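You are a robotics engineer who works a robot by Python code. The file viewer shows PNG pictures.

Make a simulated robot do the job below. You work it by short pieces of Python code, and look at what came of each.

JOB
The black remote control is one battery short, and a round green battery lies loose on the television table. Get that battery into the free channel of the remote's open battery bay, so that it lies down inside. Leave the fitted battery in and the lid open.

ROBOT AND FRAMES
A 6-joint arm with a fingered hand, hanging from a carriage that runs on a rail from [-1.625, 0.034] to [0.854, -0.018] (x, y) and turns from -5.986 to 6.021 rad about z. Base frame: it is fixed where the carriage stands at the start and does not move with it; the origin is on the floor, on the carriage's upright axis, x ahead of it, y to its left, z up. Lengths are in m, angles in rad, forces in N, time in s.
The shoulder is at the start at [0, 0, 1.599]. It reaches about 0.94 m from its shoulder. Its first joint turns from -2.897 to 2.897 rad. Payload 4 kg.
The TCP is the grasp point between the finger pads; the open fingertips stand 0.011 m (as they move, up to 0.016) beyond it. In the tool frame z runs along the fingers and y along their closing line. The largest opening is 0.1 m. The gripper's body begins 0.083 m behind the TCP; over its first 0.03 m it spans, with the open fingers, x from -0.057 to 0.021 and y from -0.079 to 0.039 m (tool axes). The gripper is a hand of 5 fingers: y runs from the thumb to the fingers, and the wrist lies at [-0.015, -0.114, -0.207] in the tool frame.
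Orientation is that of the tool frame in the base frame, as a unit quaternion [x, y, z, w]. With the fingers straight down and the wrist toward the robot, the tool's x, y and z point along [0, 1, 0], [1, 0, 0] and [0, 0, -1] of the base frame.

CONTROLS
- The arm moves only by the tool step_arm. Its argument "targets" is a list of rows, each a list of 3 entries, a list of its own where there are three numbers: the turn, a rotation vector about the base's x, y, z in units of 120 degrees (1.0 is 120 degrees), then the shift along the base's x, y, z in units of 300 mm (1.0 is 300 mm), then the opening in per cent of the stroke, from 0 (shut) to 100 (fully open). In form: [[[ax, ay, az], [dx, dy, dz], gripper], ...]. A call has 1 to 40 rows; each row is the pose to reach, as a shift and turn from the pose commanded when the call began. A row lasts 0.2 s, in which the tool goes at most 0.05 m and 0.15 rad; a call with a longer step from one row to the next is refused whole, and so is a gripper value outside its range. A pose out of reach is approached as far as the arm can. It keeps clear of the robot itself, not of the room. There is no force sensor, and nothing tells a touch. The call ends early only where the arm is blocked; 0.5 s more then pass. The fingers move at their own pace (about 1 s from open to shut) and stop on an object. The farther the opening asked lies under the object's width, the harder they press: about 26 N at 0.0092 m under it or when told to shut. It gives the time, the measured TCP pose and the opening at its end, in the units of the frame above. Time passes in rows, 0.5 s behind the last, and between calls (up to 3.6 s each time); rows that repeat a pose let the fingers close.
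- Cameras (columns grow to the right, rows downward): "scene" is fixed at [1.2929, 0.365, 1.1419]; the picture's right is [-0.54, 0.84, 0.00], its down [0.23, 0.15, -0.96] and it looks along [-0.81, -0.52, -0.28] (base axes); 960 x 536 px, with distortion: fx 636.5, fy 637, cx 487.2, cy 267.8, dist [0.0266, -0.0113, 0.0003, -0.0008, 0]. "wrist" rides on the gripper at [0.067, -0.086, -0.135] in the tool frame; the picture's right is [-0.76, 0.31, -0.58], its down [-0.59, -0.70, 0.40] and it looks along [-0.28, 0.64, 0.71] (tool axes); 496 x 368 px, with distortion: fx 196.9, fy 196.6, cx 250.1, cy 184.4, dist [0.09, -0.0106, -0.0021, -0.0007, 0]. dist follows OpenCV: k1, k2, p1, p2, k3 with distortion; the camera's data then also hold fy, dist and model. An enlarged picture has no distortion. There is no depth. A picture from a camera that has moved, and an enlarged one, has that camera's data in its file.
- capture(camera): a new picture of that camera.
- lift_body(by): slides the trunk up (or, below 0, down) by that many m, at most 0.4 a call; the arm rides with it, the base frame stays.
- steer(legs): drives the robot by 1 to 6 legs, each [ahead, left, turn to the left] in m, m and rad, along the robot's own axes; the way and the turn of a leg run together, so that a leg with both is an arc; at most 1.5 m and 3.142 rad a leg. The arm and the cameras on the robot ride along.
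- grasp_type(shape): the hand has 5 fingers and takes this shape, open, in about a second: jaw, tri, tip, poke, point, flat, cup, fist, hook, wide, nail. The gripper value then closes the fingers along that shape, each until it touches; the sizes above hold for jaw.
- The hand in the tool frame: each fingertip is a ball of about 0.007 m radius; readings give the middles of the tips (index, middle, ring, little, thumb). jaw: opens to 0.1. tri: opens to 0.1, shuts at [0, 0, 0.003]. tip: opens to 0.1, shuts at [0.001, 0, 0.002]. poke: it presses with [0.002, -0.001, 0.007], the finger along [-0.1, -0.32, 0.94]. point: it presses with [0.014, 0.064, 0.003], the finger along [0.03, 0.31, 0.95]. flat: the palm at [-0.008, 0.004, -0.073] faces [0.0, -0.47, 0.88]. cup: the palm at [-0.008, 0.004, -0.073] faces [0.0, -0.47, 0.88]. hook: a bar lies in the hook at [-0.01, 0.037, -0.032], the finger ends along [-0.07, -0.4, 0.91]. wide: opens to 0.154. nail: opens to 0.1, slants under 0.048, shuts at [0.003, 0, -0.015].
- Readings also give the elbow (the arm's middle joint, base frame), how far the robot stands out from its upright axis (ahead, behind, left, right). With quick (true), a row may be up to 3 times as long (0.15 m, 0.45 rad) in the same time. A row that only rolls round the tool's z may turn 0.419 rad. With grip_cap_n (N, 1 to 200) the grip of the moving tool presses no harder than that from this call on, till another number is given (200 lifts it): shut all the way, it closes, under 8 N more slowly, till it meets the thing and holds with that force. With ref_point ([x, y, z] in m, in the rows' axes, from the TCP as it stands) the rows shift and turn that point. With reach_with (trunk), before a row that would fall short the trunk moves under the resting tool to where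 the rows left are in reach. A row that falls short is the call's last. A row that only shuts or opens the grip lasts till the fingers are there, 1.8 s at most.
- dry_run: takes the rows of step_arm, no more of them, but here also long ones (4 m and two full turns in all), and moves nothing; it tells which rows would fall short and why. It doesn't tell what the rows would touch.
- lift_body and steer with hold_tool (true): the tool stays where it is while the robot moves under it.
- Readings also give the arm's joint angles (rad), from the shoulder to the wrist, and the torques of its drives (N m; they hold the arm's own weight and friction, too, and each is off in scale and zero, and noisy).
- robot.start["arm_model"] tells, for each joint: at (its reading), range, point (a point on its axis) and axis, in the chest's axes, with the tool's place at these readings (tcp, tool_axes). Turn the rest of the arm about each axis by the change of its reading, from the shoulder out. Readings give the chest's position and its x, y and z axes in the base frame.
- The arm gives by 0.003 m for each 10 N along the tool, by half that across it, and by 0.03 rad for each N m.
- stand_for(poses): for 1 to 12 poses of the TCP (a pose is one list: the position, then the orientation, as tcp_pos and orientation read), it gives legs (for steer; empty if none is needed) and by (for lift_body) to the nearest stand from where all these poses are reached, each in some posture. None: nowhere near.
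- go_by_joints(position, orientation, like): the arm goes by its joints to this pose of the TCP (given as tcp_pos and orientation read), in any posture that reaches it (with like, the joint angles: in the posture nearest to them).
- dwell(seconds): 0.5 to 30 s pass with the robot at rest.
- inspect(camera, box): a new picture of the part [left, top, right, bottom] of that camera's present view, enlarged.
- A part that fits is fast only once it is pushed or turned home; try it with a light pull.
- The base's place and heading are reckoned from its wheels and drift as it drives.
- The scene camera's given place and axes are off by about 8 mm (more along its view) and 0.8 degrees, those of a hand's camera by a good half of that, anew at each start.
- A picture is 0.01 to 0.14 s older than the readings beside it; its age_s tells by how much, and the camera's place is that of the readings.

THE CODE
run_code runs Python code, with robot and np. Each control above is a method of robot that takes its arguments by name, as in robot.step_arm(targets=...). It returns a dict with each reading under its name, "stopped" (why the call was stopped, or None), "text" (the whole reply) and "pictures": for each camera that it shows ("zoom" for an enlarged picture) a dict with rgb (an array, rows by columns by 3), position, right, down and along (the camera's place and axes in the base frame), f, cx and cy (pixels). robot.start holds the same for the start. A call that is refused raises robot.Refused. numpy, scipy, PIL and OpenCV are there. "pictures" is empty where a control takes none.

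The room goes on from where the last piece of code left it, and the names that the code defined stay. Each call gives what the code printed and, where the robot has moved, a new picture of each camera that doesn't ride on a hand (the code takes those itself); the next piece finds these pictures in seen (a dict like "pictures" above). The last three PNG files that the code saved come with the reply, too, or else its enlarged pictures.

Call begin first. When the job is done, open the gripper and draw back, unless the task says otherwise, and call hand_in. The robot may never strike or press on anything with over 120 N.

Request:
begin()

```text
The code runs in /workdir/runs/start0.
clock: 0.0
tcp_pos: [0.3868, -0.3679, 1.0883]
orientation: [0.707, 0.707, 0.0, 0.001]
opening: 0.0999
shape: jaw
fingertips: [[0.006, 0.0545, -0.0006], [-0.0109, 0.0574, 0.0035], [-0.0279, 0.057, 0.0], [-0.0437, 0.0524, -0.0206], [-0.0002, -0.0583, 0.0027]]
joint angles: [1.117, 0.456, 0.0, 1.307, -1.375, -0.988, 0.316]
joint torques: [0.31, 18.06, -0.28, 6.01, 0.2, 0.8, -0.12]
elbow: [0.0871, -0.1776, 1.2816]
trunk travel left (down, up): [-0.552, 0.048]
robot x, y, heading: [-0.0025, -0.0, -0.007]
stands out: [0.458, 0.095, 0.095, 0.456]
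chest position: [-0.0003, -0.0003, 1.5992]
chest axes: [[1.0, 0.0, 0.0], [0.0, 1.0, 0.0], [0.0, 0.0, 1.0]]
at 0 s; pictures: scene
```

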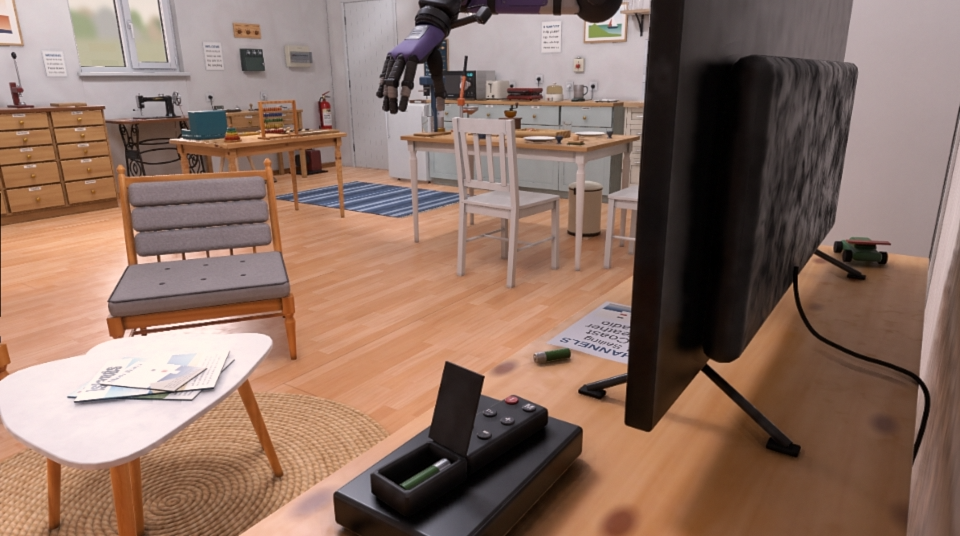

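```python
import json
from PIL import Image
print(robot.start.keys())
print(robot.start['text'] if 'text' in robot.start else '')
print(robot.start['arm_model'])
for k,v in robot.start['pictures'].items():
    print(k,{a:b for a,b in v.items() if a!='rgb'})
r=robot.inspect(camera='scene',box=[320,340,600,536])
print(r['text'])
z=r['pictures']['zoom']; print({a:b for a,b in z.items() if a!='rgb'}, z['rgb'].shape)
Image.fromarray(z['rgb']).save('a.png')
r=robot.inspect(camera='scene',box=[500,320,620,400])
z=r['pictures']['zoom']; print({a:b for a,b in z.items() if a!='rgb'}, z['rgb'].shape)
Image.fromarray(z['rgb']).save('b.png')
r=robot.capture(camera='wrist')
z=r['pictures']['wrist']; print({a:b for a,b in z.items() if a!='rgb'}, z['rgb'].shape)
Image.fromarray(z['rgb']).save('c.png')
```

```text
dict_keys(['stopped', 'text', 'clock', 'tcp_pos', 'orientation', 'opening', 'shape', 'fingertips', 'joint angles', 'joint torques', 'elbow', 'trunk travel left (down, up)', 'robot x, y, heading', 'stands out', 'chest position', 'chest axes', 'pictures', 'arm_model'])
clock: 0.0
tcp_pos: [0.3868, -0.3679, 1.0883]
orientation: [0.707, 0.707, 0.0, 0.001]
opening: 0.0999
shape: jaw
fingertips: [[0.006, 0.0545, -0.0006], [-0.0109, 0.0574, 0.0035], [-0.0279, 0.057, 0.0], [-0.0437, 0.0524, -0.0206], [-0.0002, -0.0583, 0.0027]]
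joint angles: [1.117, 0.456, 0.0, 1.307, -1.375, -0.988, 0.316]
joint torques: [0.31, 18.06, -0.28, 6.01, 0.2, 0.8, -0.12]
elbow: [0.0871, -0.1776, 1.2816]
trunk travel left (down, up): [-0.552, 0.048]
robot x, y, heading: [-0.0025, -0.0, -0.007]
stands out: [0.458, 0.095, 0.095, 0.456]
chest position: [-0.0003, -0.0003, 1.5992]
chest axes: [[1.0, 0.0, 0.0], [0.0, 1.0, 0.0], [0.0, 0.0, 1.0]]
{'at': [1.11666, 0.45553, 0.0, 1.30708, -1.37567, -0.98698, 0.31608], 'range': [[-2.86234, 2.86234], [-1.15192, 2.16421], [0.0, 0.0], [0.03491, 2.56563], [-1.46608, 1.46608], [-2.00713, 2.00713], [-3.00197, 3.00197]], 'point': [[0.0, 0.0, 0.1028], [0.0, 0.0, 0.0], [0.0215, -0.044, -0.1], [0.0864, -0.177, -0.3168], [0.1971, -0.4037, -0.306], [0.2725, -0.3834, -0.3031], [0.3146, -0.3834, -0.359]], 'axis': [[0.0, 0.0, -1.0], [-0.8986, -0.4387, 0.0], [0.0, 0.0, 0.0], [-0.8986, -0.4387, 0.0], [0.0836, -0.1713, -0.9817], [0.2483, -0.9505, 0.187], [0.6017, 0.0, -0.7987]], 'slides': [False, False, False, False, False, False, False], 'tcp': [0.3867, -0.3684, -0.5101], 'tool_axes': [[0.0, 1.0, 0.0], [1.0, 0.0, -0.0001], [-0.0001, 0.0, -1.0]]}
scene {'position': array([1.2929, 0.365 , 1.1419]), 'right': array([-0.5426,  0.84  ,  0.    ]), 'down': array([ 0.2328,  0.1504, -0.9608]), 'along': array([-0.8071, -0.5214, -0.2771]), 'f': 636.5, 'cx': 487.2, 'cy': 267.8, 'fy': 637.0, 'dist': array([ 0.0266, -0.0113,  0.0003, -0.0008,  0.    ]), 'model': 'radial', 'age_s': 0.042}
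wrist {'position': array([ 0.2992, -0.3018,  1.2236]), 'right': array([ 0.3051, -0.7579,  0.5767]), 'down': array([-0.7034, -0.5876, -0.4001]), 'along': array([ 0.6421, -0.2836, -0.7122]), 'f': 196.9, 'cx': 250.1, 'cy': 184.4, 'fy': 196.6, 'dist': array([ 0.09  , -0.0106, -0.0021, -0.0007,  0.    ]), 'model': 'radial', 'age_s': 0.016}
2.76 times; it has an f, cx and cy of its own
{'position': array([1.2929, 0.365 , 1.1419]), 'right': array([-0.5426,  0.84  ,  0.    ]), 'down': array([ 0.2328,  0.1504, -0.9608]), 'along': array([-0.8071, -0.5214, -0.2771]), 'f': 1756.8, 'cx': 554.5, 'cy': -198.7, 'age_s': 0.042} (538, 960, 3)
{'position': array([1.2929, 0.365 , 1.1419]), 'right': array([-0.5426,  0.84  ,  0.    ]), 'down': array([ 0.2328,  0.1504, -0.9608]), 'along': array([-0.8071, -0.5214, -0.2771]), 'f': 4283.7, 'cx': -9.7, 'cy': -350.6, 'age_s': 0.042} (538, 960, 3)
{'position': array([ 0.2992, -0.3018,  1.2236]), 'right': array([ 0.3051, -0.7579,  0.5767]), 'down': array([-0.7034, -0.5876, -0.4001]), 'along': array([ 0.6421, -0.2836, -0.7122]), 'f': 196.9, 'cx': 250.1, 'cy': 184.4, 'fy': 196.6, 'dist': array([ 0.09  , -0.0106, -0.0021, -0.0007,  0.    ]), 'model': 'radial', 'age_s': 0.016} (368, 496, 3)
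at 0 s; pictures: a.png, b.png, c.png
```

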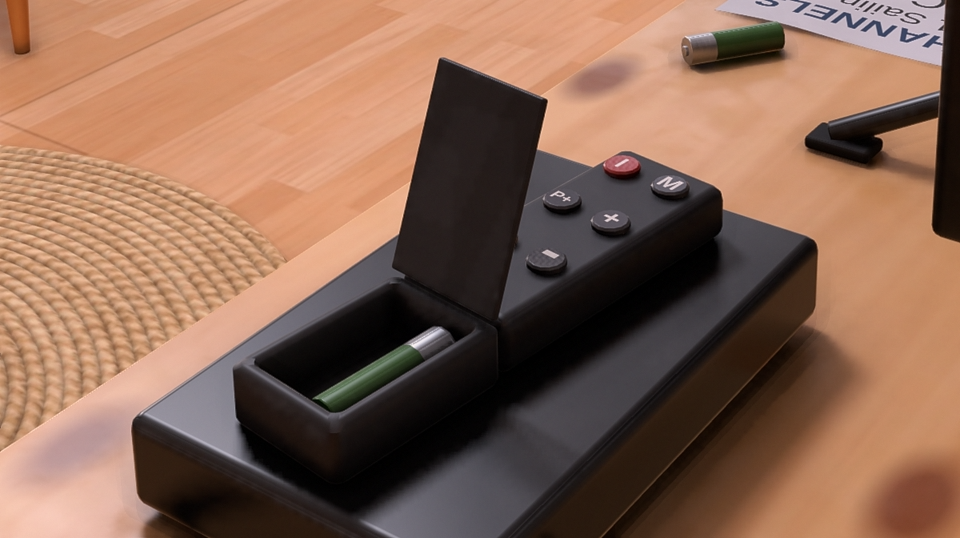

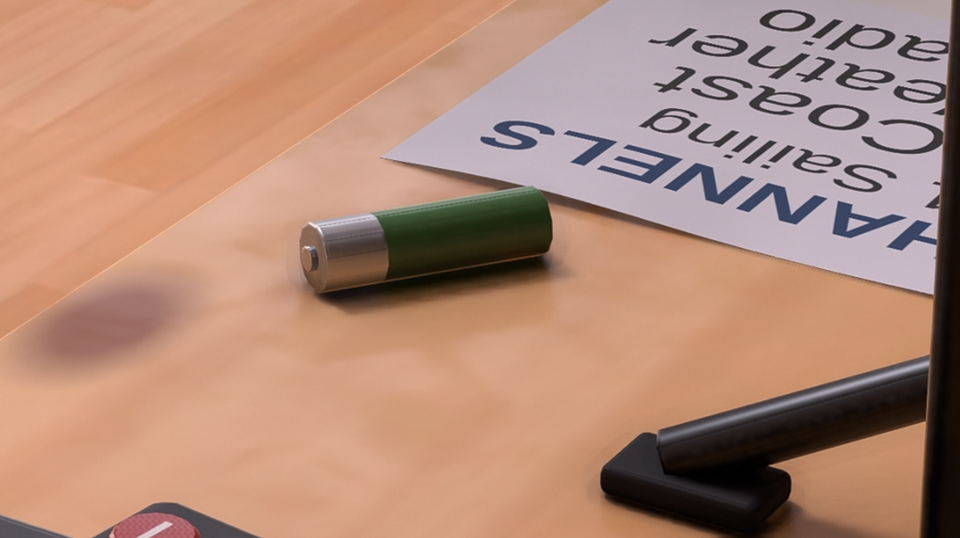

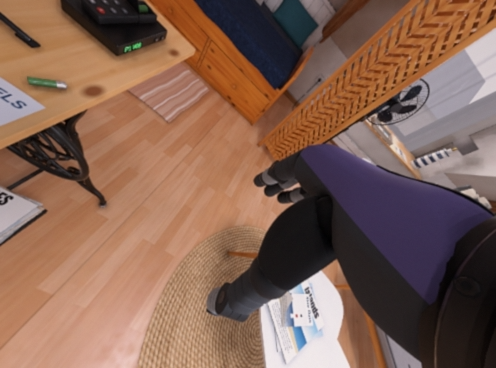

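```python
import cv2
from scipy.spatial.transform import Rotation as R
np.set_printoptions(precision=4,suppress=True,linewidth=150)
def ray(p,uv):
    K=np.array([[p['f'],0,p['cx']],[0,p.get('fy',p['f']),p['cy']],[0,0,1]])
    d=p.get('dist',None)
    if d is None: d=np.zeros(5)
    x=cv2.undistortPointsIter(np.array([[uv]],float),K,np.array(d),None,None,(3,100,1e-9))[0,0]
    v=p['right']*x[0]+p['down']*x[1]+p['along']
    return np.array(p['position']),v/np.linalg.norm(v)
def proj(p,P):
    P=np.atleast_2d(P)-p['position']
    c=np.stack([P@p['right'],P@p['down'],P@p['along']],1)
    K=np.array([[p['f'],0,p['cx']],[0,p.get('fy',p['f']),p['cy']],[0,0,1]])
    d=p.get('dist',None)
    if d is None: d=np.zeros(5)
    return cv2.projectPoints(c,np.zeros(3),np.zeros(3),K,np.array(d))[0][:,0]
def tri(*obs):
    A=np.zeros((3,3));b=np.zeros(3);rs=[]
    for p,uv in obs:
        o,v=ray(p,uv);M=np.eye(3)-np.outer(v,v);A+=M;b+=M@o;rs.append((o,M))
    X=np.linalg.solve(A,b)
    return X,[round(float(np.linalg.norm(M@(X-o))),4) for o,M in rs]
def onz(p,uv,z):
    o,v=ray(p,uv);return o+v*(z-o[2])/v[2]
S0=robot.start['pictures']['scene'];W0=r['pictures']['wrist']
print(tri((S0,(552,356)),(W0,(46,83))))
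r=robot.inspect(camera='wrist',box=[0,0,200,150])
z=r['pictures']['zoom'];WZ0=z
Image.fromarray(z['rgb']).save('a.png')
print(z['rgb'].shape)
r=robot.inspect(camera='scene',box=[360,410,490,520])
z=r['pictures']['zoom'];SZ0=z
Image.fromarray(z['rgb']).save('b.png')
g=(255*(z['rgb']/255.)**0.5).astype(np.uint8)
Image.fromarray(g).save('c.png')
```

```text
(array([ 0.5764, -0.0019,  0.7842]), [0.008, 0.008])
(369, 496, 3)
at 0 s; pictures: a.png, b.png, c.png
```

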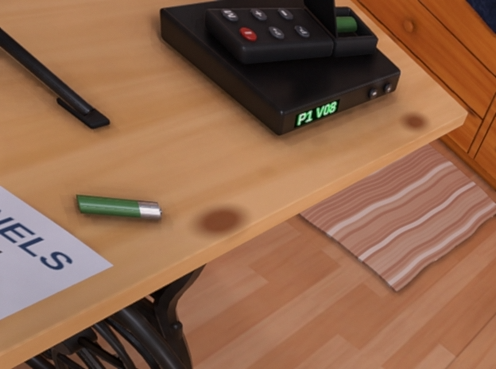

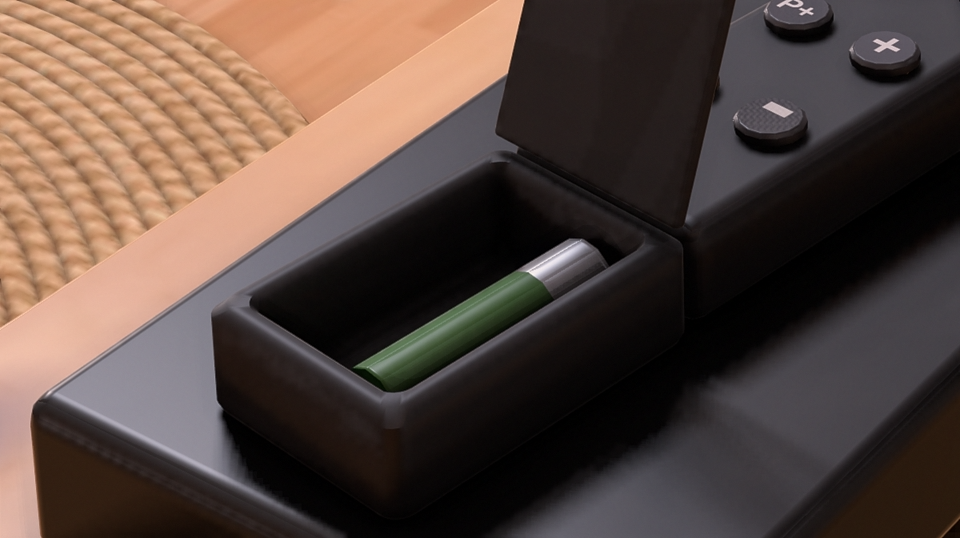

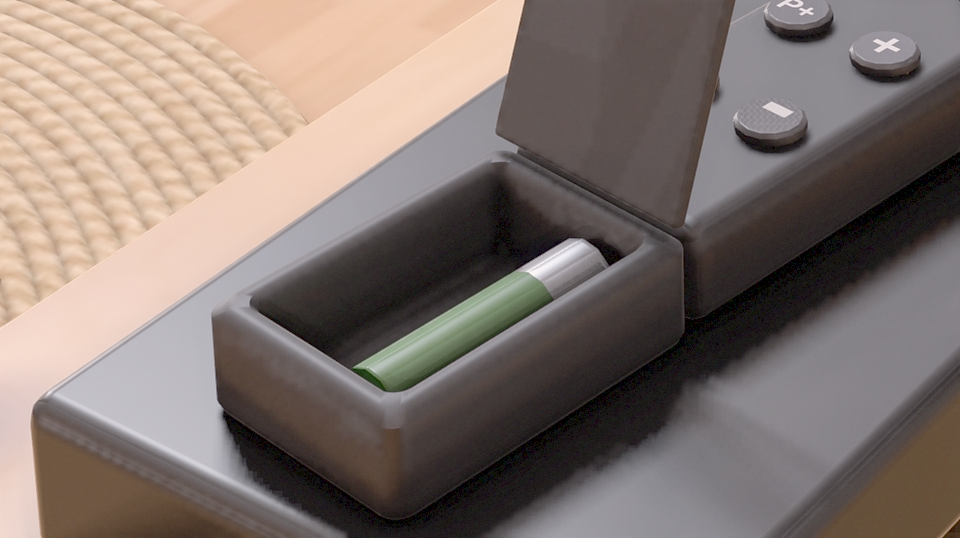

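```python
print('bat +',tri((S0,(536,359)),(WZ0,(160,211))))
print('bat -',tri((S0,(569,353)),(WZ0,(78,203))))
print('red',tri((S0,(512,400)),(WZ0,(248,34))))
print('paper corner',tri((S0,(548,342)),(WZ0,(113,265))))
print('knot',tri((S0,(504,369)),(WZ0,(219,219))))
print('foot',tri((S0,(590,392)),(WZ0,(98,122))))
zt=0.777
for n,uv in dict(edge1=(242,535),edge2=(630,277),foot1=(590,392),foot2=(790,452),foot3=(858,278),back1=(928,258),back2=(908,535),boxbl=(337,524),boxbr=(582,454)).items():
    print(n,onz(S0,uv,zt))
for z in (0.82,0.83,0.84,0.85):
  print(z,[onz(SZ0,uv,z) for uv in [(213,312),(392,415),(682,236),(500,152)]])
```

```text
bat + (array([ 0.597 , -0.0172,  0.7841]), [0.0094, 0.0094])
bat - (array([0.5588, 0.0133, 0.785 ]), [0.0097, 0.0097])
red (array([0.7912, 0.0612, 0.8322]), [0.0083, 0.0083])
paper corner (array([ 0.5324, -0.0344,  0.7814]), [0.011, 0.011])
knot (array([ 0.6322, -0.0431,  0.7777]), [0.0067, 0.0067])
foot (array([0.639 , 0.0766, 0.7771]), [0.0134, 0.0134])
edge1 [ 1.0216 -0.0553  0.777 ]
edge2 [ 0.1323 -0.05    0.777 ]
foot1 [0.6252 0.0846 0.777 ]
foot2 [0.6352 0.3116 0.777 ]
foot3 [-0.1023  0.3241  0.777 ]
back1 [-0.3532  0.439   0.777 ]
back2 [0.7173 0.4139 0.777 ]
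boxbl [0.9691 0.0018 0.777 ]
boxbr [0.7559 0.134  0.777 ]
0.82 [array([0.9456, 0.0213, 0.82  ]), array([0.9512, 0.0665, 0.82  ]), array([0.8815, 0.0769, 0.82  ]), array([0.877 , 0.0315, 0.82  ])]
0.83 [array([0.9564, 0.032 , 0.83  ]), array([0.9618, 0.0758, 0.83  ]), array([0.8943, 0.0859, 0.83  ]), array([0.8899, 0.0418, 0.83  ])]
0.84 [array([0.9672, 0.0427, 0.84  ]), array([0.9724, 0.085 , 0.84  ]), array([0.9071, 0.0948, 0.84  ]), array([0.9028, 0.0522, 0.84  ])]
0.85 [array([0.978 , 0.0534, 0.85  ]), array([0.983 , 0.0943, 0.85  ]), array([0.9199, 0.1038, 0.85  ]), array([0.9157, 0.0625, 0.85  ])]
at 0 s; pictures: none, as the robot has not moved
```

```python
from scipy.optimize import least_squares
AM=robot.start['arm_model']
q0=np.array(AM['at']);PT=np.array(AM['point']);AX=np.array(AM['axis']);RG=np.array(AM['range'])
T0=np.array(AM['tcp']);R0=np.array(AM['tool_axes']).T
def fk(q):
    Rm=np.eye(3);t=np.zeros(3);pts=[]
    for i in range(7):
        pts.append(Rm@PT[i]+t)
        if i==2: continue
        Ri=R.from_rotvec(AX[i]/np.linalg.norm(AX[i])*(q[i]-q0[i])).as_matrix()
        t=t+Rm@(PT[i]-Ri@PT[i]);Rm=Rm@Ri
    return Rm@T0+t,Rm@R0,np.array(pts)
idx=[0,1,3,4,5,6]
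def ik(p,Rt,chest,qi):
    def f(x):
        q=np.zeros(7);q[idx]=x
        a,b,_=fk(q)
        return np.r_[a+chest-p,0.2*R.from_matrix(b@Rt.T).as_rotvec()]
    s=least_squares(f,np.clip(qi[idx],RG[idx,0]+1e-3,RG[idx,1]-1e-3),bounds=(RG[idx,0],RG[idx,1]))
    q=np.zeros(7);q[idx]=s.x
    return q,np.linalg.norm(s.fun)
def Rdown(yaw_deg):
    # yaw = heading of tool y in base
    a=np.radians(yaw_deg);y=np.array([np.cos(a),np.sin(a),0]);z=np.array([0,0,-1.]);x=np.cross(y,z)
    return np.stack([x,y,z],1)
for cx in (0.1,0.2,0.3,0.4,0.5):
  for cz in (1.6,1.45,1.3):
    out=[]
    for p,yaw in (((0.577,0,0.785),51),((0.93,0.05,0.84),82),((0.93,0.05,0.98),82)):
        q,e=ik(np.array(p),Rdown(yaw),np.array([cx,0,cz]),q0*np.array([0.2,1,1,1,1,1,1]))
        out.append(f"{np.round(q[idx],2)} {e:.3f}")
    print(cx,cz,' | '.join(out))
print(robot.stand_for(poses=[list(p)+list(R.from_matrix(Rdown(y)).as_quat()) for p,y in (((0.577,0,0.785),51),((0.93,0.05,0.84),82),((0.93,0.05,0.98),82))])['text'])
```

```text
0.1 1.6 [ 0.27  0.5   0.2  -0.51 -0.29 -0.89] 0.042 | [ 0.03  0.81  0.21 -0.34 -0.36 -1.12] 0.238 | [ 0.06  0.95  0.19 -0.44 -0.5  -1.04] 0.173
0.1 1.45 [ 0.38  0.32  0.97 -0.97 -0.8  -0.39] 0.000 | [ 0.06  0.96  0.19 -0.45 -0.51 -1.03] 0.169 | [ 0.09  1.14  0.16 -0.59 -0.67 -0.9 ] 0.127
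0.1 1.3 [ 0.4   0.31  1.48 -1.47 -0.96  0.27] 0.020 | [ 0.09  1.16  0.16 -0.6  -0.68 -0.89] 0.125 | [ 0.11  1.36  0.1  -0.77 -0.79 -0.71] 0.107
0.2 1.6 [ 0.44  0.41  0.19 -0.66 -0.33 -1.02] 0.003 | [ 0.06  0.76  0.2  -0.41 -0.41 -1.13] 0.172 | [ 0.1   0.93  0.17 -0.57 -0.59 -1.01] 0.108
0.2 1.45 [ 0.52  0.05  1.33 -1.18 -0.87 -0.29] 0.000 | [ 0.1   0.94  0.17 -0.58 -0.61 -1.  ] 0.105 | [ 0.14  1.16  0.1  -0.81 -0.77 -0.8 ] 0.068
0.2 1.3 [ 0.49 -0.03  1.89 -1.47 -0.96  0.24] 0.044 | [ 0.14  1.17  0.09 -0.83 -0.77 -0.79] 0.066 | [ 0.17  1.39  0.03 -1.07 -0.87 -0.53] 0.052
0.3 1.6 [ 0.67  0.    0.8  -0.82 -0.61 -1.  ] 0.000 | [ 0.1   0.71  0.19 -0.5  -0.48 -1.14] 0.112 | [ 0.16  0.91  0.13 -0.75 -0.68 -0.97] 0.052
0.3 1.45 [ 0.75 -0.17  1.55 -1.4  -0.92 -0.31] 0.000 | [ 0.17  0.92  0.12 -0.77 -0.69 -0.95] 0.048 | [ 0.21  1.15  0.03 -1.07 -0.84 -0.68] 0.015
0.3 1.3 [ 0.63 -0.34  2.17 -1.47 -0.98  0.1 ] 0.058 | [ 0.21  1.17  0.03 -1.1  -0.85 -0.65] 0.013 | [ 0.23  1.38  0.03 -1.43 -0.92 -0.28] 0.003
0.4 1.6 [ 1.13 -0.21  0.98 -0.95 -0.84 -1.31] 0.000 | [ 0.17  0.66  0.17 -0.63 -0.54 -1.16] 0.060 | [ 0.24  0.88  0.07 -0.95 -0.75 -0.93] 0.002
0.4 1.45 [ 1.1  -0.42  1.72 -1.47 -1.02 -0.59] 0.022 | [ 0.25  0.83  0.2  -1.04 -0.8  -0.82] 0.000 | [ 0.27  1.02  0.24 -1.47 -0.92 -0.35] 0.029
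0.4 1.3 [ 0.82 -0.63  2.36 -1.47 -1.06 -0.14] 0.073 | [ 0.27  1.06  0.18 -1.47 -0.92 -0.36] 0.032 | [ 0.25  0.48  1.64 -1.47 -0.82  0.21] 0.137
0.5 1.6 [ 1.97 -0.37  1.13 -0.75 -1.32 -2.18] 0.000 | [ 0.26  0.59  0.14 -0.77 -0.6  -1.2 ] 0.015 | [ 0.33  0.41  0.95 -1.47 -0.94 -0.36] 0.004
0.5 1.45 [ 2.86 -0.72  1.84 -1.32 -1.88 -2.35] 0.016 | [ 0.32  0.41  0.97 -1.47 -0.94 -0.34] 0.011 | [ 0.27  0.16  1.73 -1.47 -0.93 -0.  ] 0.096
0.5 1.3 [-1.21 -1.15  2.46  0.39 -0.8  -0.01] 0.046 | [ 0.27  0.15  1.77 -1.47 -0.93  0.02] 0.100 | [ 0.3   0.09  2.17 -1.47 -0.82  0.24] 0.159
legs: None
by: None
at 0 s; pictures: scene
```

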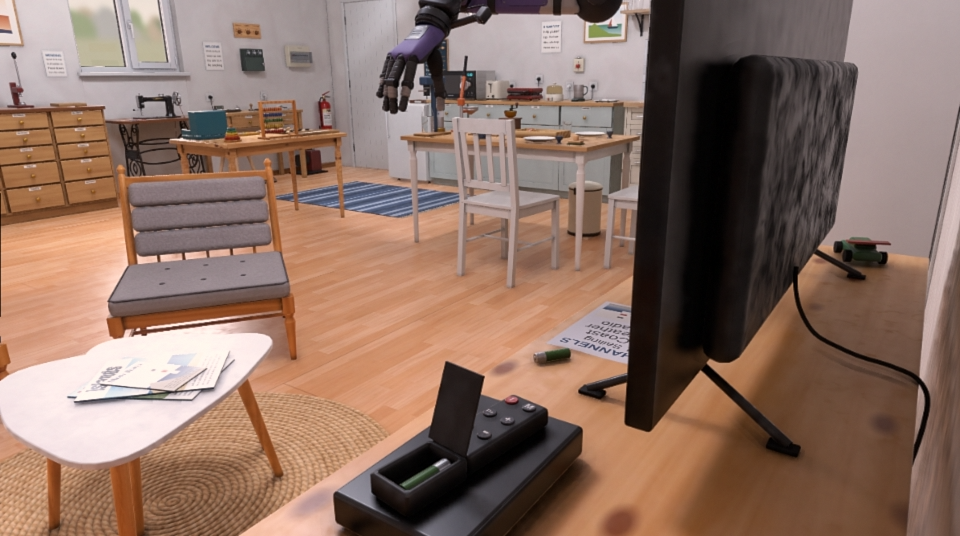

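```python
def best_ik(p,Rt,chest,n=8,seed=0):
    rng=np.random.default_rng(seed);sols=[]
    for k in range(n):
        qi=np.array([0.7,0.2,0,1.0,-1,-0.8,-0.6]) if k==0 else rng.uniform(RG[:,0],RG[:,1]+1e-9)
        q,e=ik(np.array(p),Rt,np.array(chest),qi)
        if e<1e-4 and not any(np.allclose(q,s,atol=0.02) for s in sols): sols.append(q)
    return sols
for cx in (0.55,0.6,0.65,0.7,0.78,0.85):
  for cz in (1.64,1.56,1.48):
    out=[]
    for p,yaw in (((0.577,0,0.785),51),((0.93,0.05,0.84),82),((0.93,0.05,0.96),82)):
        q,e=ik(np.array(p),Rdown(yaw),np.array([cx,-0.012,cz]),np.array([0.9,0.1,0,1.0,-1,-0.8,-0.9]))
        out.append(f"{np.round(q[idx],2)} {e:.3f}")
    print(cx,cz,' | '.join(out))
```

```text
0.55 1.64 [ 2.14 -0.3   0.95 -0.24 -1.28 -2.82] 0.000 | [ 0.26  0.49  0.16 -0.73 -0.54 -1.26] 0.016 | [ 0.34  0.27  0.97 -1.32 -0.92 -0.56] 0.000
0.55 1.56 [ 2.25 -0.5   1.43 -0.37 -1.57 -2.77] 0.000 | [ 0.32  0.3   0.77 -1.12 -0.85 -0.8 ] 0.000 | [ 0.3   0.17  1.35 -1.47 -0.95 -0.24] 0.035
0.55 1.48 [ 2.86 -0.56  1.66 -1.34 -1.94 -2.32] 0.002 | [ 0.33  0.25  1.13 -1.47 -0.94 -0.35] 0.008 | [ 0.27  0.03  1.75 -1.47 -0.96 -0.07] 0.077
0.6 1.64 [ 2.16 -0.25  0.93 -0.03 -1.31 -3.  ] 0.017 | [ 0.33  0.37  0.31 -0.82 -0.63 -1.25] 0.000 | [ 0.39  0.13  1.15 -1.43 -0.94 -0.49] 0.000
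0.6 1.56 [ 2.19 -0.45  1.41 -0.06 -1.61 -3.  ] 0.016 | [ 0.38  0.15  0.99 -1.23 -0.9  -0.73] 0.000 | [ 0.33 -0.01  1.58 -1.47 -0.97 -0.24] 0.045
0.6 1.48 [ 2.86 -0.48  1.65 -1.17 -1.98 -2.5 ] 0.009 | [ 0.36  0.07  1.36 -1.47 -0.96 -0.35] 0.022 | [ 0.3  -0.13  1.94 -1.47 -0.98 -0.08] 0.083
0.65 1.64 [ 2.1  -0.19  0.86  0.1  -1.3  -3.  ] 0.046 | [ 0.41  0.13  0.68 -0.93 -0.76 -1.15] 0.000 | [ 0.45 -0.02  1.32 -1.47 -0.96 -0.49] 0.008
0.65 1.56 [ 2.08 -0.41  1.39  0.1  -1.6  -3.  ] 0.049 | [ 0.46  0.01  1.15 -1.32 -0.94 -0.7 ] 0.000 | [ 0.37 -0.17  1.75 -1.47 -0.99 -0.28] 0.051
0.65 1.48 [ 2.86 -0.39  1.61 -1.07 -2.01 -2.61] 0.017 | [ 0.41 -0.1   1.55 -1.47 -0.98 -0.37] 0.031 | [ 0.32 -0.29  2.09 -1.47 -1.   -0.12] 0.085
0.7 1.64 [ 2.15  0.25  0.03  0.2  -0.95 -3.  ] 0.073 | [ 0.51 -0.02  0.87 -1.   -0.84 -1.17] 0.000 | [ 0.52 -0.17  1.47 -1.47 -0.99 -0.55] 0.016
0.7 1.56 [ 1.97 -0.4   1.37  0.27 -1.53 -3.  ] 0.086 | [ 0.56 -0.11  1.27 -1.4  -0.98 -0.72] 0.000 | [ 0.42 -0.32  1.88 -1.47 -1.01 -0.34] 0.054
0.7 1.48 [ 2.86 -0.28  1.54 -1.02 -2.01 -2.65] 0.031 | [ 0.47 -0.25  1.69 -1.47 -1.   -0.43] 0.037 | [ 0.35 -0.43  2.2  -1.47 -1.03 -0.17] 0.086
0.78 1.64 [ 2.23  0.29  0.03  0.32 -0.88 -3.  ] 0.113 | [ 0.79 -0.22  1.05 -1.05 -0.99 -1.36] 0.000 | [ 0.71 -0.4   1.64 -1.47 -1.08 -0.74] 0.028
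0.78 1.56 [ 2.86  0.1   0.91 -1.47 -2.01 -2.15] 0.070 | [ 0.82 -0.31  1.42 -1.47 -1.09 -0.9 ] 0.008 | [ 0.54 -0.54  2.03 -1.47 -1.08 -0.49] 0.059
0.78 1.48 [ 2.86 -0.08  1.35 -1.03 -2.01 -2.63] 0.053 | [ 0.62 -0.47  1.84 -1.47 -1.08 -0.61] 0.044 | [ 0.4  -0.65  2.34 -1.47 -1.1  -0.27] 0.085
0.85 1.64 [ 2.39  0.36  0.03  0.35 -0.83 -3.  ] 0.147 | [ 1.31 -0.4   1.18 -0.93 -1.27 -1.91] 0.000 | [ 2.29 -0.71  1.74 -1.47 -1.87 -2.17] 0.011
0.85 1.56 [ 2.86  0.22  0.83 -1.47 -2.01 -2.15] 0.095 | [ 1.91 -0.57  1.52 -1.47 -1.66 -1.84] 0.010 | [ 0.69 -0.71  2.1  -1.47 -1.19 -0.67] 0.066
0.85 1.48 [ 2.86  0.18  1.   -1.19 -2.01 -2.43] 0.070 | [ 0.91 -0.66  1.92 -1.47 -1.23 -0.91] 0.054 | [ 0.38 -0.8   2.43 -1.47 -1.18 -0.3 ] 0.086
at 0 s; pictures: none, as the robot has not moved
```

```python
last=robot.start
def upd(r):
    global last
    last=r
    if r.get('stopped'): print('STOPPED:',r['stopped'])
    return r
def pose():
    return np.array(last['tcp_pos']),R.from_quat(last['orientation']).as_matrix()
grip=100
def rows_to(p,Rt,g=None,step=0.03,rstep=0.1,hold=1):
    p0,Rc=pose()
    d=np.array(p)-p0;rv=R.from_matrix(Rt@Rc.T).as_rotvec()
    n=max(1,int(np.ceil(max(np.linalg.norm(d)/step,np.linalg.norm(rv)/rstep))))
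    g=grip if g is None else g
    rows=[[list(rv*k/n/np.radians(120)),list(d*k/n/0.3),float(g)] for k in range(1,n+1)]
    return rows+[rows[-1]]*hold
def show():
    p,Rm=pose()
    print('t',last['clock'],'tcp',p,'yaw',round(np.degrees(np.arctan2(Rm[1,1],Rm[0,1])),2),'z-axis',Rm[:,2],'open',last['opening'],'q',last['joint angles'],'chest',last['chest position'])
def move(p,Rt,g=None,step=0.03,rstep=0.1,hold=1,**kw):
    global grip
    rows=rows_to(p,Rt,g,step,rstep,hold)
    if g is not None: grip=g
    r=upd(robot.step_arm(targets=rows,**kw));show();return r
r=upd(robot.steer(legs=[[0.3,0,0]]));print(r['text'])
print(robot.dry_run(targets=rows_to((0.56,-0.08,1.0),Rdown(51)))['text'])
```

```text
clock: 2.2
tcp_pos: [0.6874, -0.3732, 1.0882]
orientation: [0.706, 0.708, 0.0, 0.0]
opening: 0.0999
shape: jaw
fingertips: [[0.006, 0.0545, -0.0006], [-0.0109, 0.0574, 0.0035], [-0.0279, 0.057, 0.0], [-0.0437, 0.0524, -0.0206], [-0.0002, -0.0583, 0.0027]]
joint angles: [1.117, 0.456, 0.0, 1.307, -1.375, -0.988, 0.316]
joint torques: [0.13, 17.91, -0.28, 6.27, 0.26, 0.9, -0.21]
elbow: [0.3889, -0.1832, 1.2824]
trunk travel left (down, up): [-0.552, 0.048]
robot x, y, heading: [0.2978, -0.0038, 0.006]
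stands out: [0.457, 0.095, 0.095, 0.456]
chest position: [0.2999, -0.0061, 1.5989]
chest axes: [[1.0, 0.0033, 0.0], [-0.0033, 1.0, 0.0], [0.0, 0.0, 1.0]]
would fall short: row 2, 3, 4, 5, 6, 7, 8, 9, 10, 11, 12, 13 (row 2: joint 4 at its end (1 is at the shoulder); short by 0.026 m and 0.07 rad; no clear posture reaches the last pose from here; it does with the tool turned by [0.401, -0.332, 0.0] rad about the base axes; with reach_with the robot looks for a place from which the rows are in reach)
fingertips at the last pose, as now bent (base frame): [[0.59, -0.034, 1.0], [0.605, -0.043, 0.996], [0.618, -0.054, 1.0], [0.627, -0.066, 1.021], [0.524, -0.125, 0.997]]
at 2 s; pictures: scene
```

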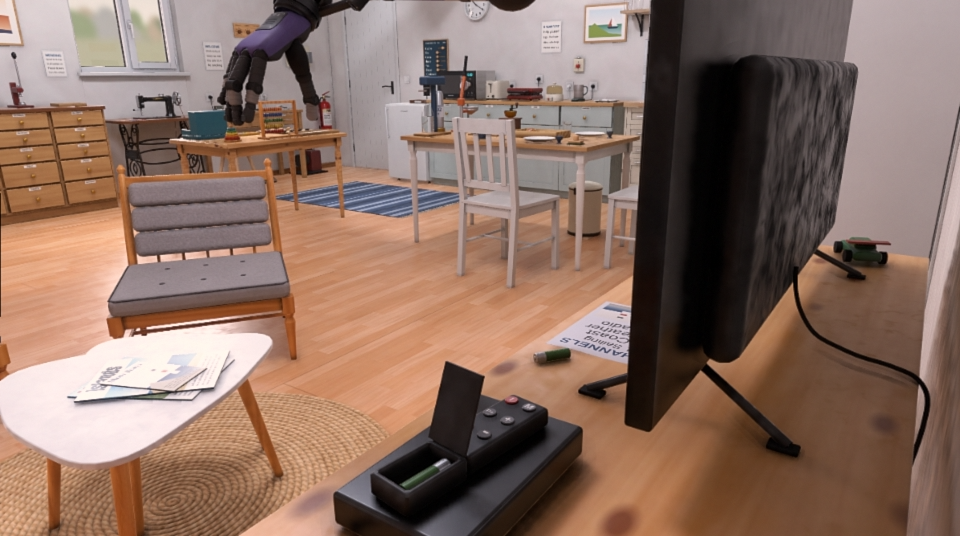

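```python
def chk(wps,chest=None,n=6):
    p0,Rc=pose();q=np.array(last['joint angles'])
    ch=np.array(last['chest position']) if chest is None else np.array(chest)
    for p,Rt in wps:
        p=np.array(p);rv=R.from_matrix(Rt@Rc.T).as_rotvec()
        for k in range(1,n+1):
            pk=p0+(p-p0)*k/n;Rk=R.from_rotvec(rv*k/n).as_matrix()@Rc
            q,e=ik(pk,Rk,ch,q);print(pk,np.round(q[idx],2),round(e,4))
        p0,Rc=p,Rt
chk([((0.66,-0.28,0.95),Rdown(0)),((0.57,-0.03,0.89),Rdown(51))])
```

```text
[ 0.6828 -0.3577  1.0652] [ 1.1   0.39  1.33 -1.3  -0.98  0.24] 0.0
[ 0.6783 -0.3421  1.0421] [ 1.09  0.33  1.34 -1.22 -0.96  0.15] 0.0
[ 0.6737 -0.3266  1.0191] [ 1.08  0.27  1.35 -1.14 -0.94  0.07] 0.0
[ 0.6691 -0.3111  0.9961] [ 1.06  0.21  1.34 -1.05 -0.92 -0.02] 0.0
[ 0.6646 -0.2955  0.973 ] [ 1.05  0.17  1.33 -0.97 -0.89 -0.1 ] 0.0
[ 0.66 -0.28  0.95] [ 1.03  0.13  1.31 -0.89 -0.85 -0.18] 0.0
[ 0.645  -0.2383  0.94  ] [ 1.03  0.07  1.33 -1.   -0.85 -0.23] 0.0
[ 0.63   -0.1967  0.93  ] [ 1.03  0.03  1.35 -1.1  -0.86 -0.29] 0.0
[ 0.615 -0.155  0.92 ] [ 1.01 -0.02  1.36 -1.17 -0.87 -0.36] 0.0
[ 0.6    -0.1133  0.91  ] [ 0.97 -0.06  1.36 -1.23 -0.88 -0.43] 0.0
[ 0.585  -0.0717  0.9   ] [ 0.92 -0.1   1.36 -1.26 -0.89 -0.5 ] 0.0
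[ 0.57 -0.03  0.89] [ 0.84 -0.13  1.35 -1.27 -0.9  -0.58] 0.0
at 2 s; pictures: none, as the robot has not moved
```

```python
def snap(cam='wrist',box=None,name=None,gamma=1.0):
    if box is None:
        r=robot.capture(camera=cam);p=r['pictures'][cam]
    else:
        r=robot.inspect(camera=cam,box=[int(b) for b in box]);p=r['pictures']['zoom']
    p=dict(p);p['tcp'],p['Rt']=pose()
    if name:
        im=(255*(p['rgb']/255.)**gamma).astype(np.uint8)
        if im.shape[1]<600: im=cv2.resize(im,None,fx=2,fy=2,interpolation=cv2.INTER_CUBIC)
        Image.fromarray(im).save(name)
    return p
move((0.66,-0.28,0.95),Rdown(0),hold=0)
move((0.57,-0.03,0.89),Rdown(51))
W1=snap(name='a.png')
print(W1['position'],proj(W1,[(0.577,0,0.785)]))
```

```text
t 3.9 tcp [ 0.6617 -0.2811  0.9502] yaw 0.16 z-axis [ 0.  0. -1.] open 0.0999 q [1.03, 0.127, 0.0, 1.304, -0.89, -0.845, -0.18] chest [0.3004, -0.0063, 1.5977]
t 6.3 tcp [ 0.5697 -0.0296  0.8888] yaw 51.1 z-axis [ 0.0031 -0.0032 -1.    ] open 0.0999 q [0.84, -0.14, 0.0, 1.358, -1.26, -0.897, -0.585] chest [0.3004, -0.0063, 1.5977]
[ 0.4625 -0.0532  1.0239] [[202.964  220.5685]]
at 6 s; pictures: scene, a.png
```

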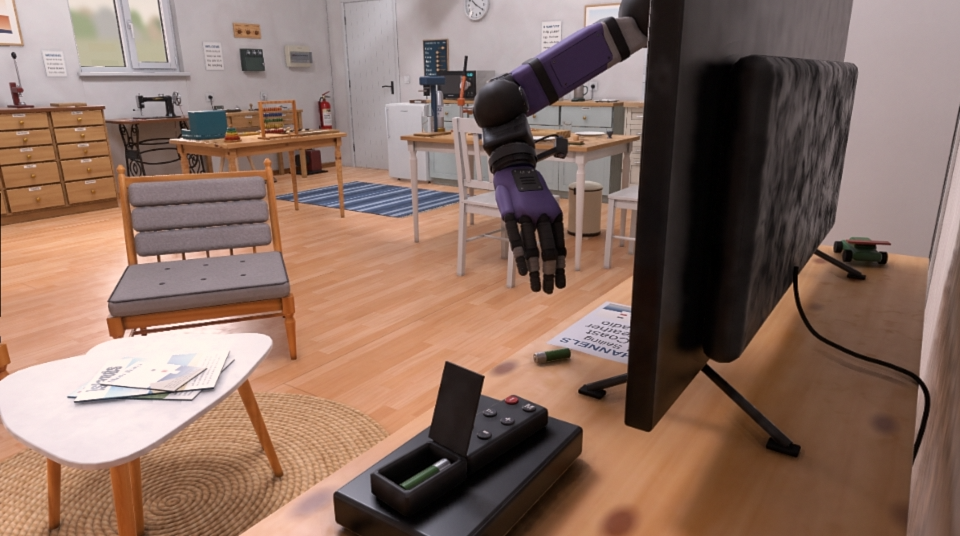

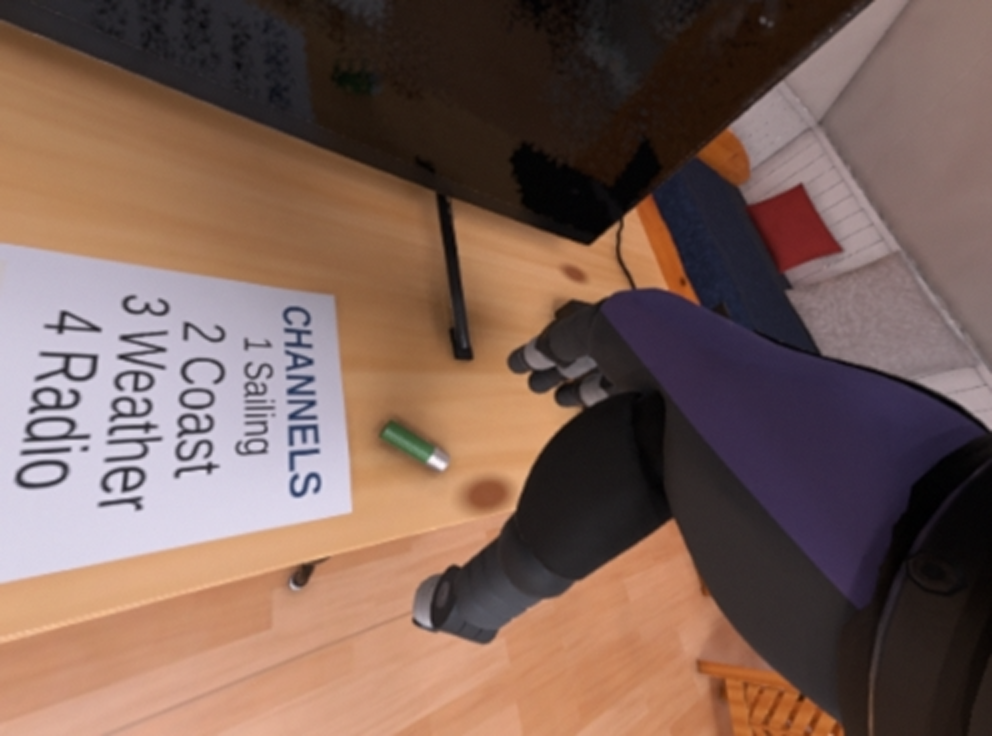

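```python
import time
def zoom_at(P,half=60,cam='wrist',name=None,gamma=1.0):
    p=snap(cam)
    u,v=proj(p,[P])[0]
    H,W=p['rgb'].shape[:2];hh=half*H/W
    u=np.clip(u,half,W-half);v=np.clip(v,hh,H-hh)
    return snap(cam,[u-half,v-hh,u+half,v+hh],name,gamma)
views=[]
t0=time.time()
views.append([zoom_at((0.53,0.02,0.78),80,name='a.png'),zoom_at((0.577,0,0.785),41,name='b.png')])
print(time.time()-t0)
for p,y in (((0.56,-0.01,0.85),51),((0.60,-0.02,0.87),15),((0.53,-0.05,0.87),80)):
    rr=rows_to(p,Rdown(y));d=robot.dry_run(targets=rr)['text'];print(d[:150])
    if 'would fall short: row' in d: continue
    move(p,Rdown(y),hold=2)
    views.append([zoom_at((0.53,0.02,0.78),80,name='c.png'),zoom_at((0.577,0,0.785),41)])
print(time.time()-t0)
```

```text
4.295370817184448
every row is in reach
fingertips at the last pose, as now bent (base frame): [[0.589, 0.037, 0.851], [0.604, 0.028, 0.847], [0.617, 0.017, 0.851], [0.
t 7.2 tcp [ 0.5592 -0.0107  0.8503] yaw 50.99 z-axis [-0.0038  0.0013 -1.    ] open 0.0999 q [0.792, -0.161, 0.0, 1.237, -1.079, -0.824, -0.764] chest [0.3004, -0.0062, 1.5977]
every row is in reach
fingertips at the last pose, as now bent (base frame): [[0.651, 0.001, 0.871], [0.658, -0.015, 0.867], [0.662, -0.031, 0.871], [
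t 9.3 tcp [ 0.601  -0.0181  0.8722] yaw 14.7 z-axis [ 0.0024  0.0032 -1.    ] open 0.0999 q [0.48, -0.321, 0.0, 1.496, -0.515, -0.597, -0.314] chest [0.3004, -0.0062, 1.5977]
would fall short: row 12, 13 (row 12: joint 4 at its end (1 is at the shoulder); short by 0.006 m and 0.087 rad; another posture of the arm reaches th
17.47768259048462
at 9 s; pictures: scene, a.png, b.png, c.png
```

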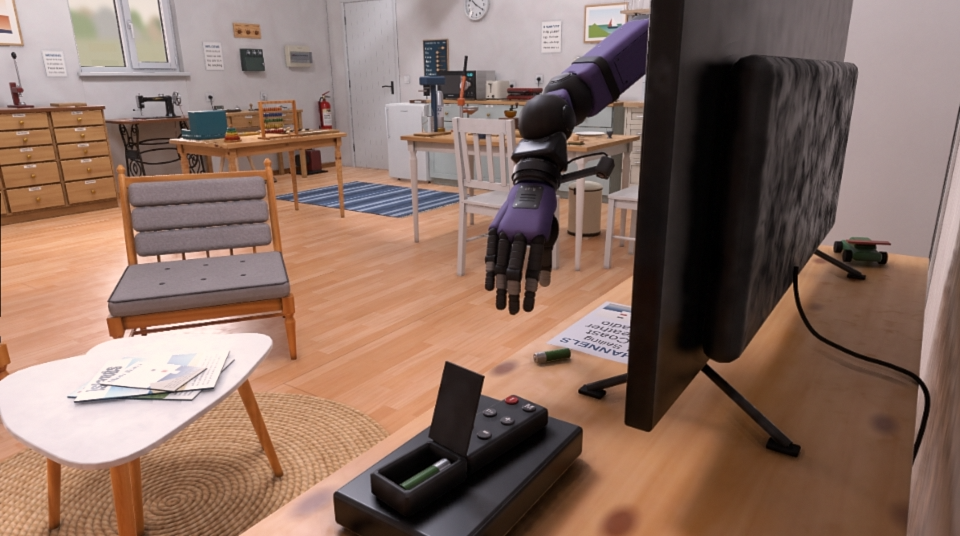

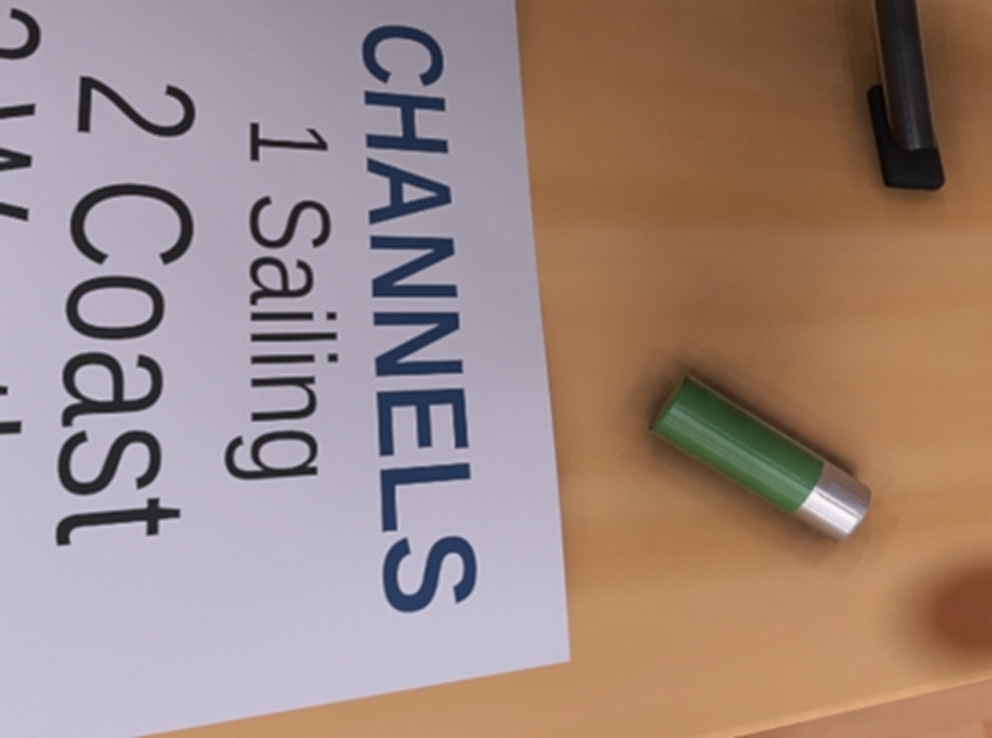

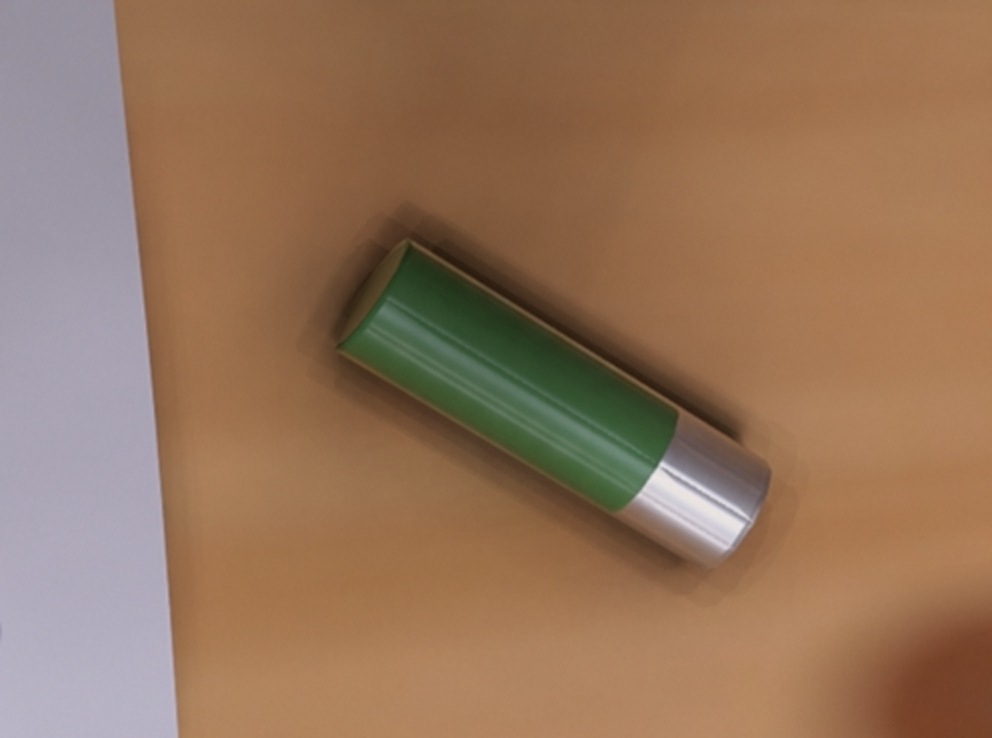

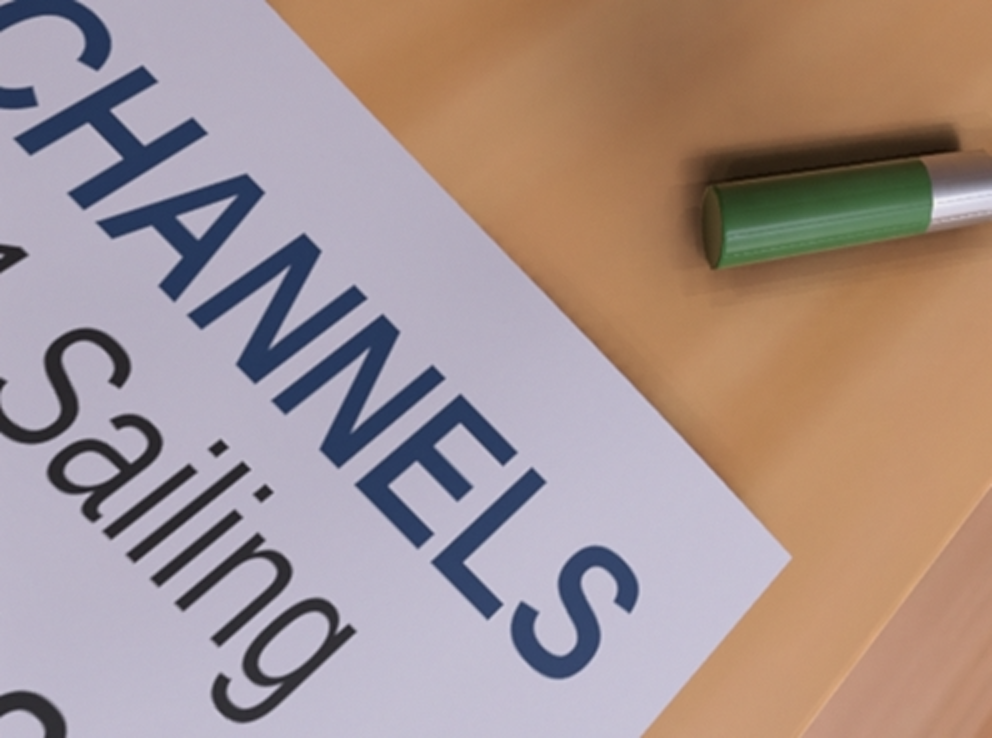

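```python
def Rtilt(yaw,tx=0,ty=0):
    return Rdown(yaw)@R.from_euler('xy',[tx,ty],degrees=True).as_matrix()
for p,Rt in (((0.56,-0.05,0.85),Rdown(75)),((0.54,0.02,0.85),Rtilt(60,15,0)),((0.55,-0.02,0.86),Rtilt(45,-15,0)),((0.55,-0.02,0.86),Rtilt(40,0,15)),((0.56,0.0,0.87),Rtilt(40,0,-15)),((0.56,0.0,0.92),Rtilt(20,0,0)),((0.58,0.02,0.85),Rtilt(0,0,0)),((0.57,-0.01,0.85),Rtilt(51,0,0))):
    rr=rows_to(p,Rt);d=robot.dry_run(targets=rr)['text'];print(d[:100].split('\n')[0])
    if 'would fall short: row' in d: continue
    move(p,Rt,hold=2)
    views.append([zoom_at((0.51,0.02,0.78),90,name='c.png'),zoom_at((0.577,0,0.785),42)])
print(len(views))
```

```text
every row is in reach
t 11.9 tcp [ 0.5601 -0.0509  0.8487] yaw 75.41 z-axis [-0.0008 -0.006  -1.    ] open 0.0999 q [0.838, 0.087, 0.0, 0.927, -1.283, -1.021, -1.018] chest [0.3003, -0.0062, 1.5977]
every row is in reach
t 13.2 tcp [0.5384 0.0212 0.8508] yaw 59.61 z-axis [-0.1324 -0.2228 -0.9658] open 0.0999 q [0.377, -0.239, 0.0, 1.428, -0.747, -0.995, -0.742] chest [0.3004, -0.0063, 1.5977]
every row is in reach
t 15.2 tcp [ 0.5503 -0.0229  0.8608] yaw 45.06 z-axis [ 0.1891  0.1876 -0.9639] open 0.0999 q [1.168, -0.089, 0.0, 0.977, -1.361, -0.719, -0.894] chest [0.3003, -0.0062, 1.5977]
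every row is in reach
t 16.6 tcp [ 0.5499 -0.0184  0.8588] yaw 39.89 z-axis [-0.1657  0.1936 -0.967 ] open 0.0999 q [0.892, -0.056, 0.0, 1.098, -1.237, -0.887, -0.436] chest [0.3003, -0.0062, 1.5977]
every row is in reach
t 18.3 tcp [ 0.5603 -0.0009  0.8706] yaw 39.82 z-axis [ 0.1614 -0.2025 -0.9659] open 0.0999 q [0.548, -0.426, 0.0, 1.543, -0.627, -0.553, -0.84] chest [0.3004, -0.0062, 1.5977]
every row is in reach
t 19.8 tcp [0.5612 0.0013 0.9199] yaw 20.46 z-axis [ 0.0077 -0.0029 -1.    ] open 0.0999 q [0.623, -0.457, 0.0, 1.738, -0.737, -0.726, -0.325] chest [0.3004, -0.0063, 1.5977]
every row is in reach
t 21.2 tcp [0.5791 0.0193 0.8497] yaw -0.16 z-axis [ 0.      0.0085 -1.    ] open 0.0999 q [-0.084, -0.394, 0.0, 1.484, 0.056, -0.447, 0.052] chest [0.3004, -0.0062, 1.5977]
every row is in reach
t 23.5 tcp [ 0.5701 -0.0095  0.8504] yaw 50.85 z-axis [ 0.0012 -0.0026 -1.    ] open 0.0999 q [0.75, -0.141, 0.0, 1.222, -1.052, -0.808, -0.75] chest [0.3004, -0.0063, 1.5977]
11
at 24 s; pictures: scene, c.png
```

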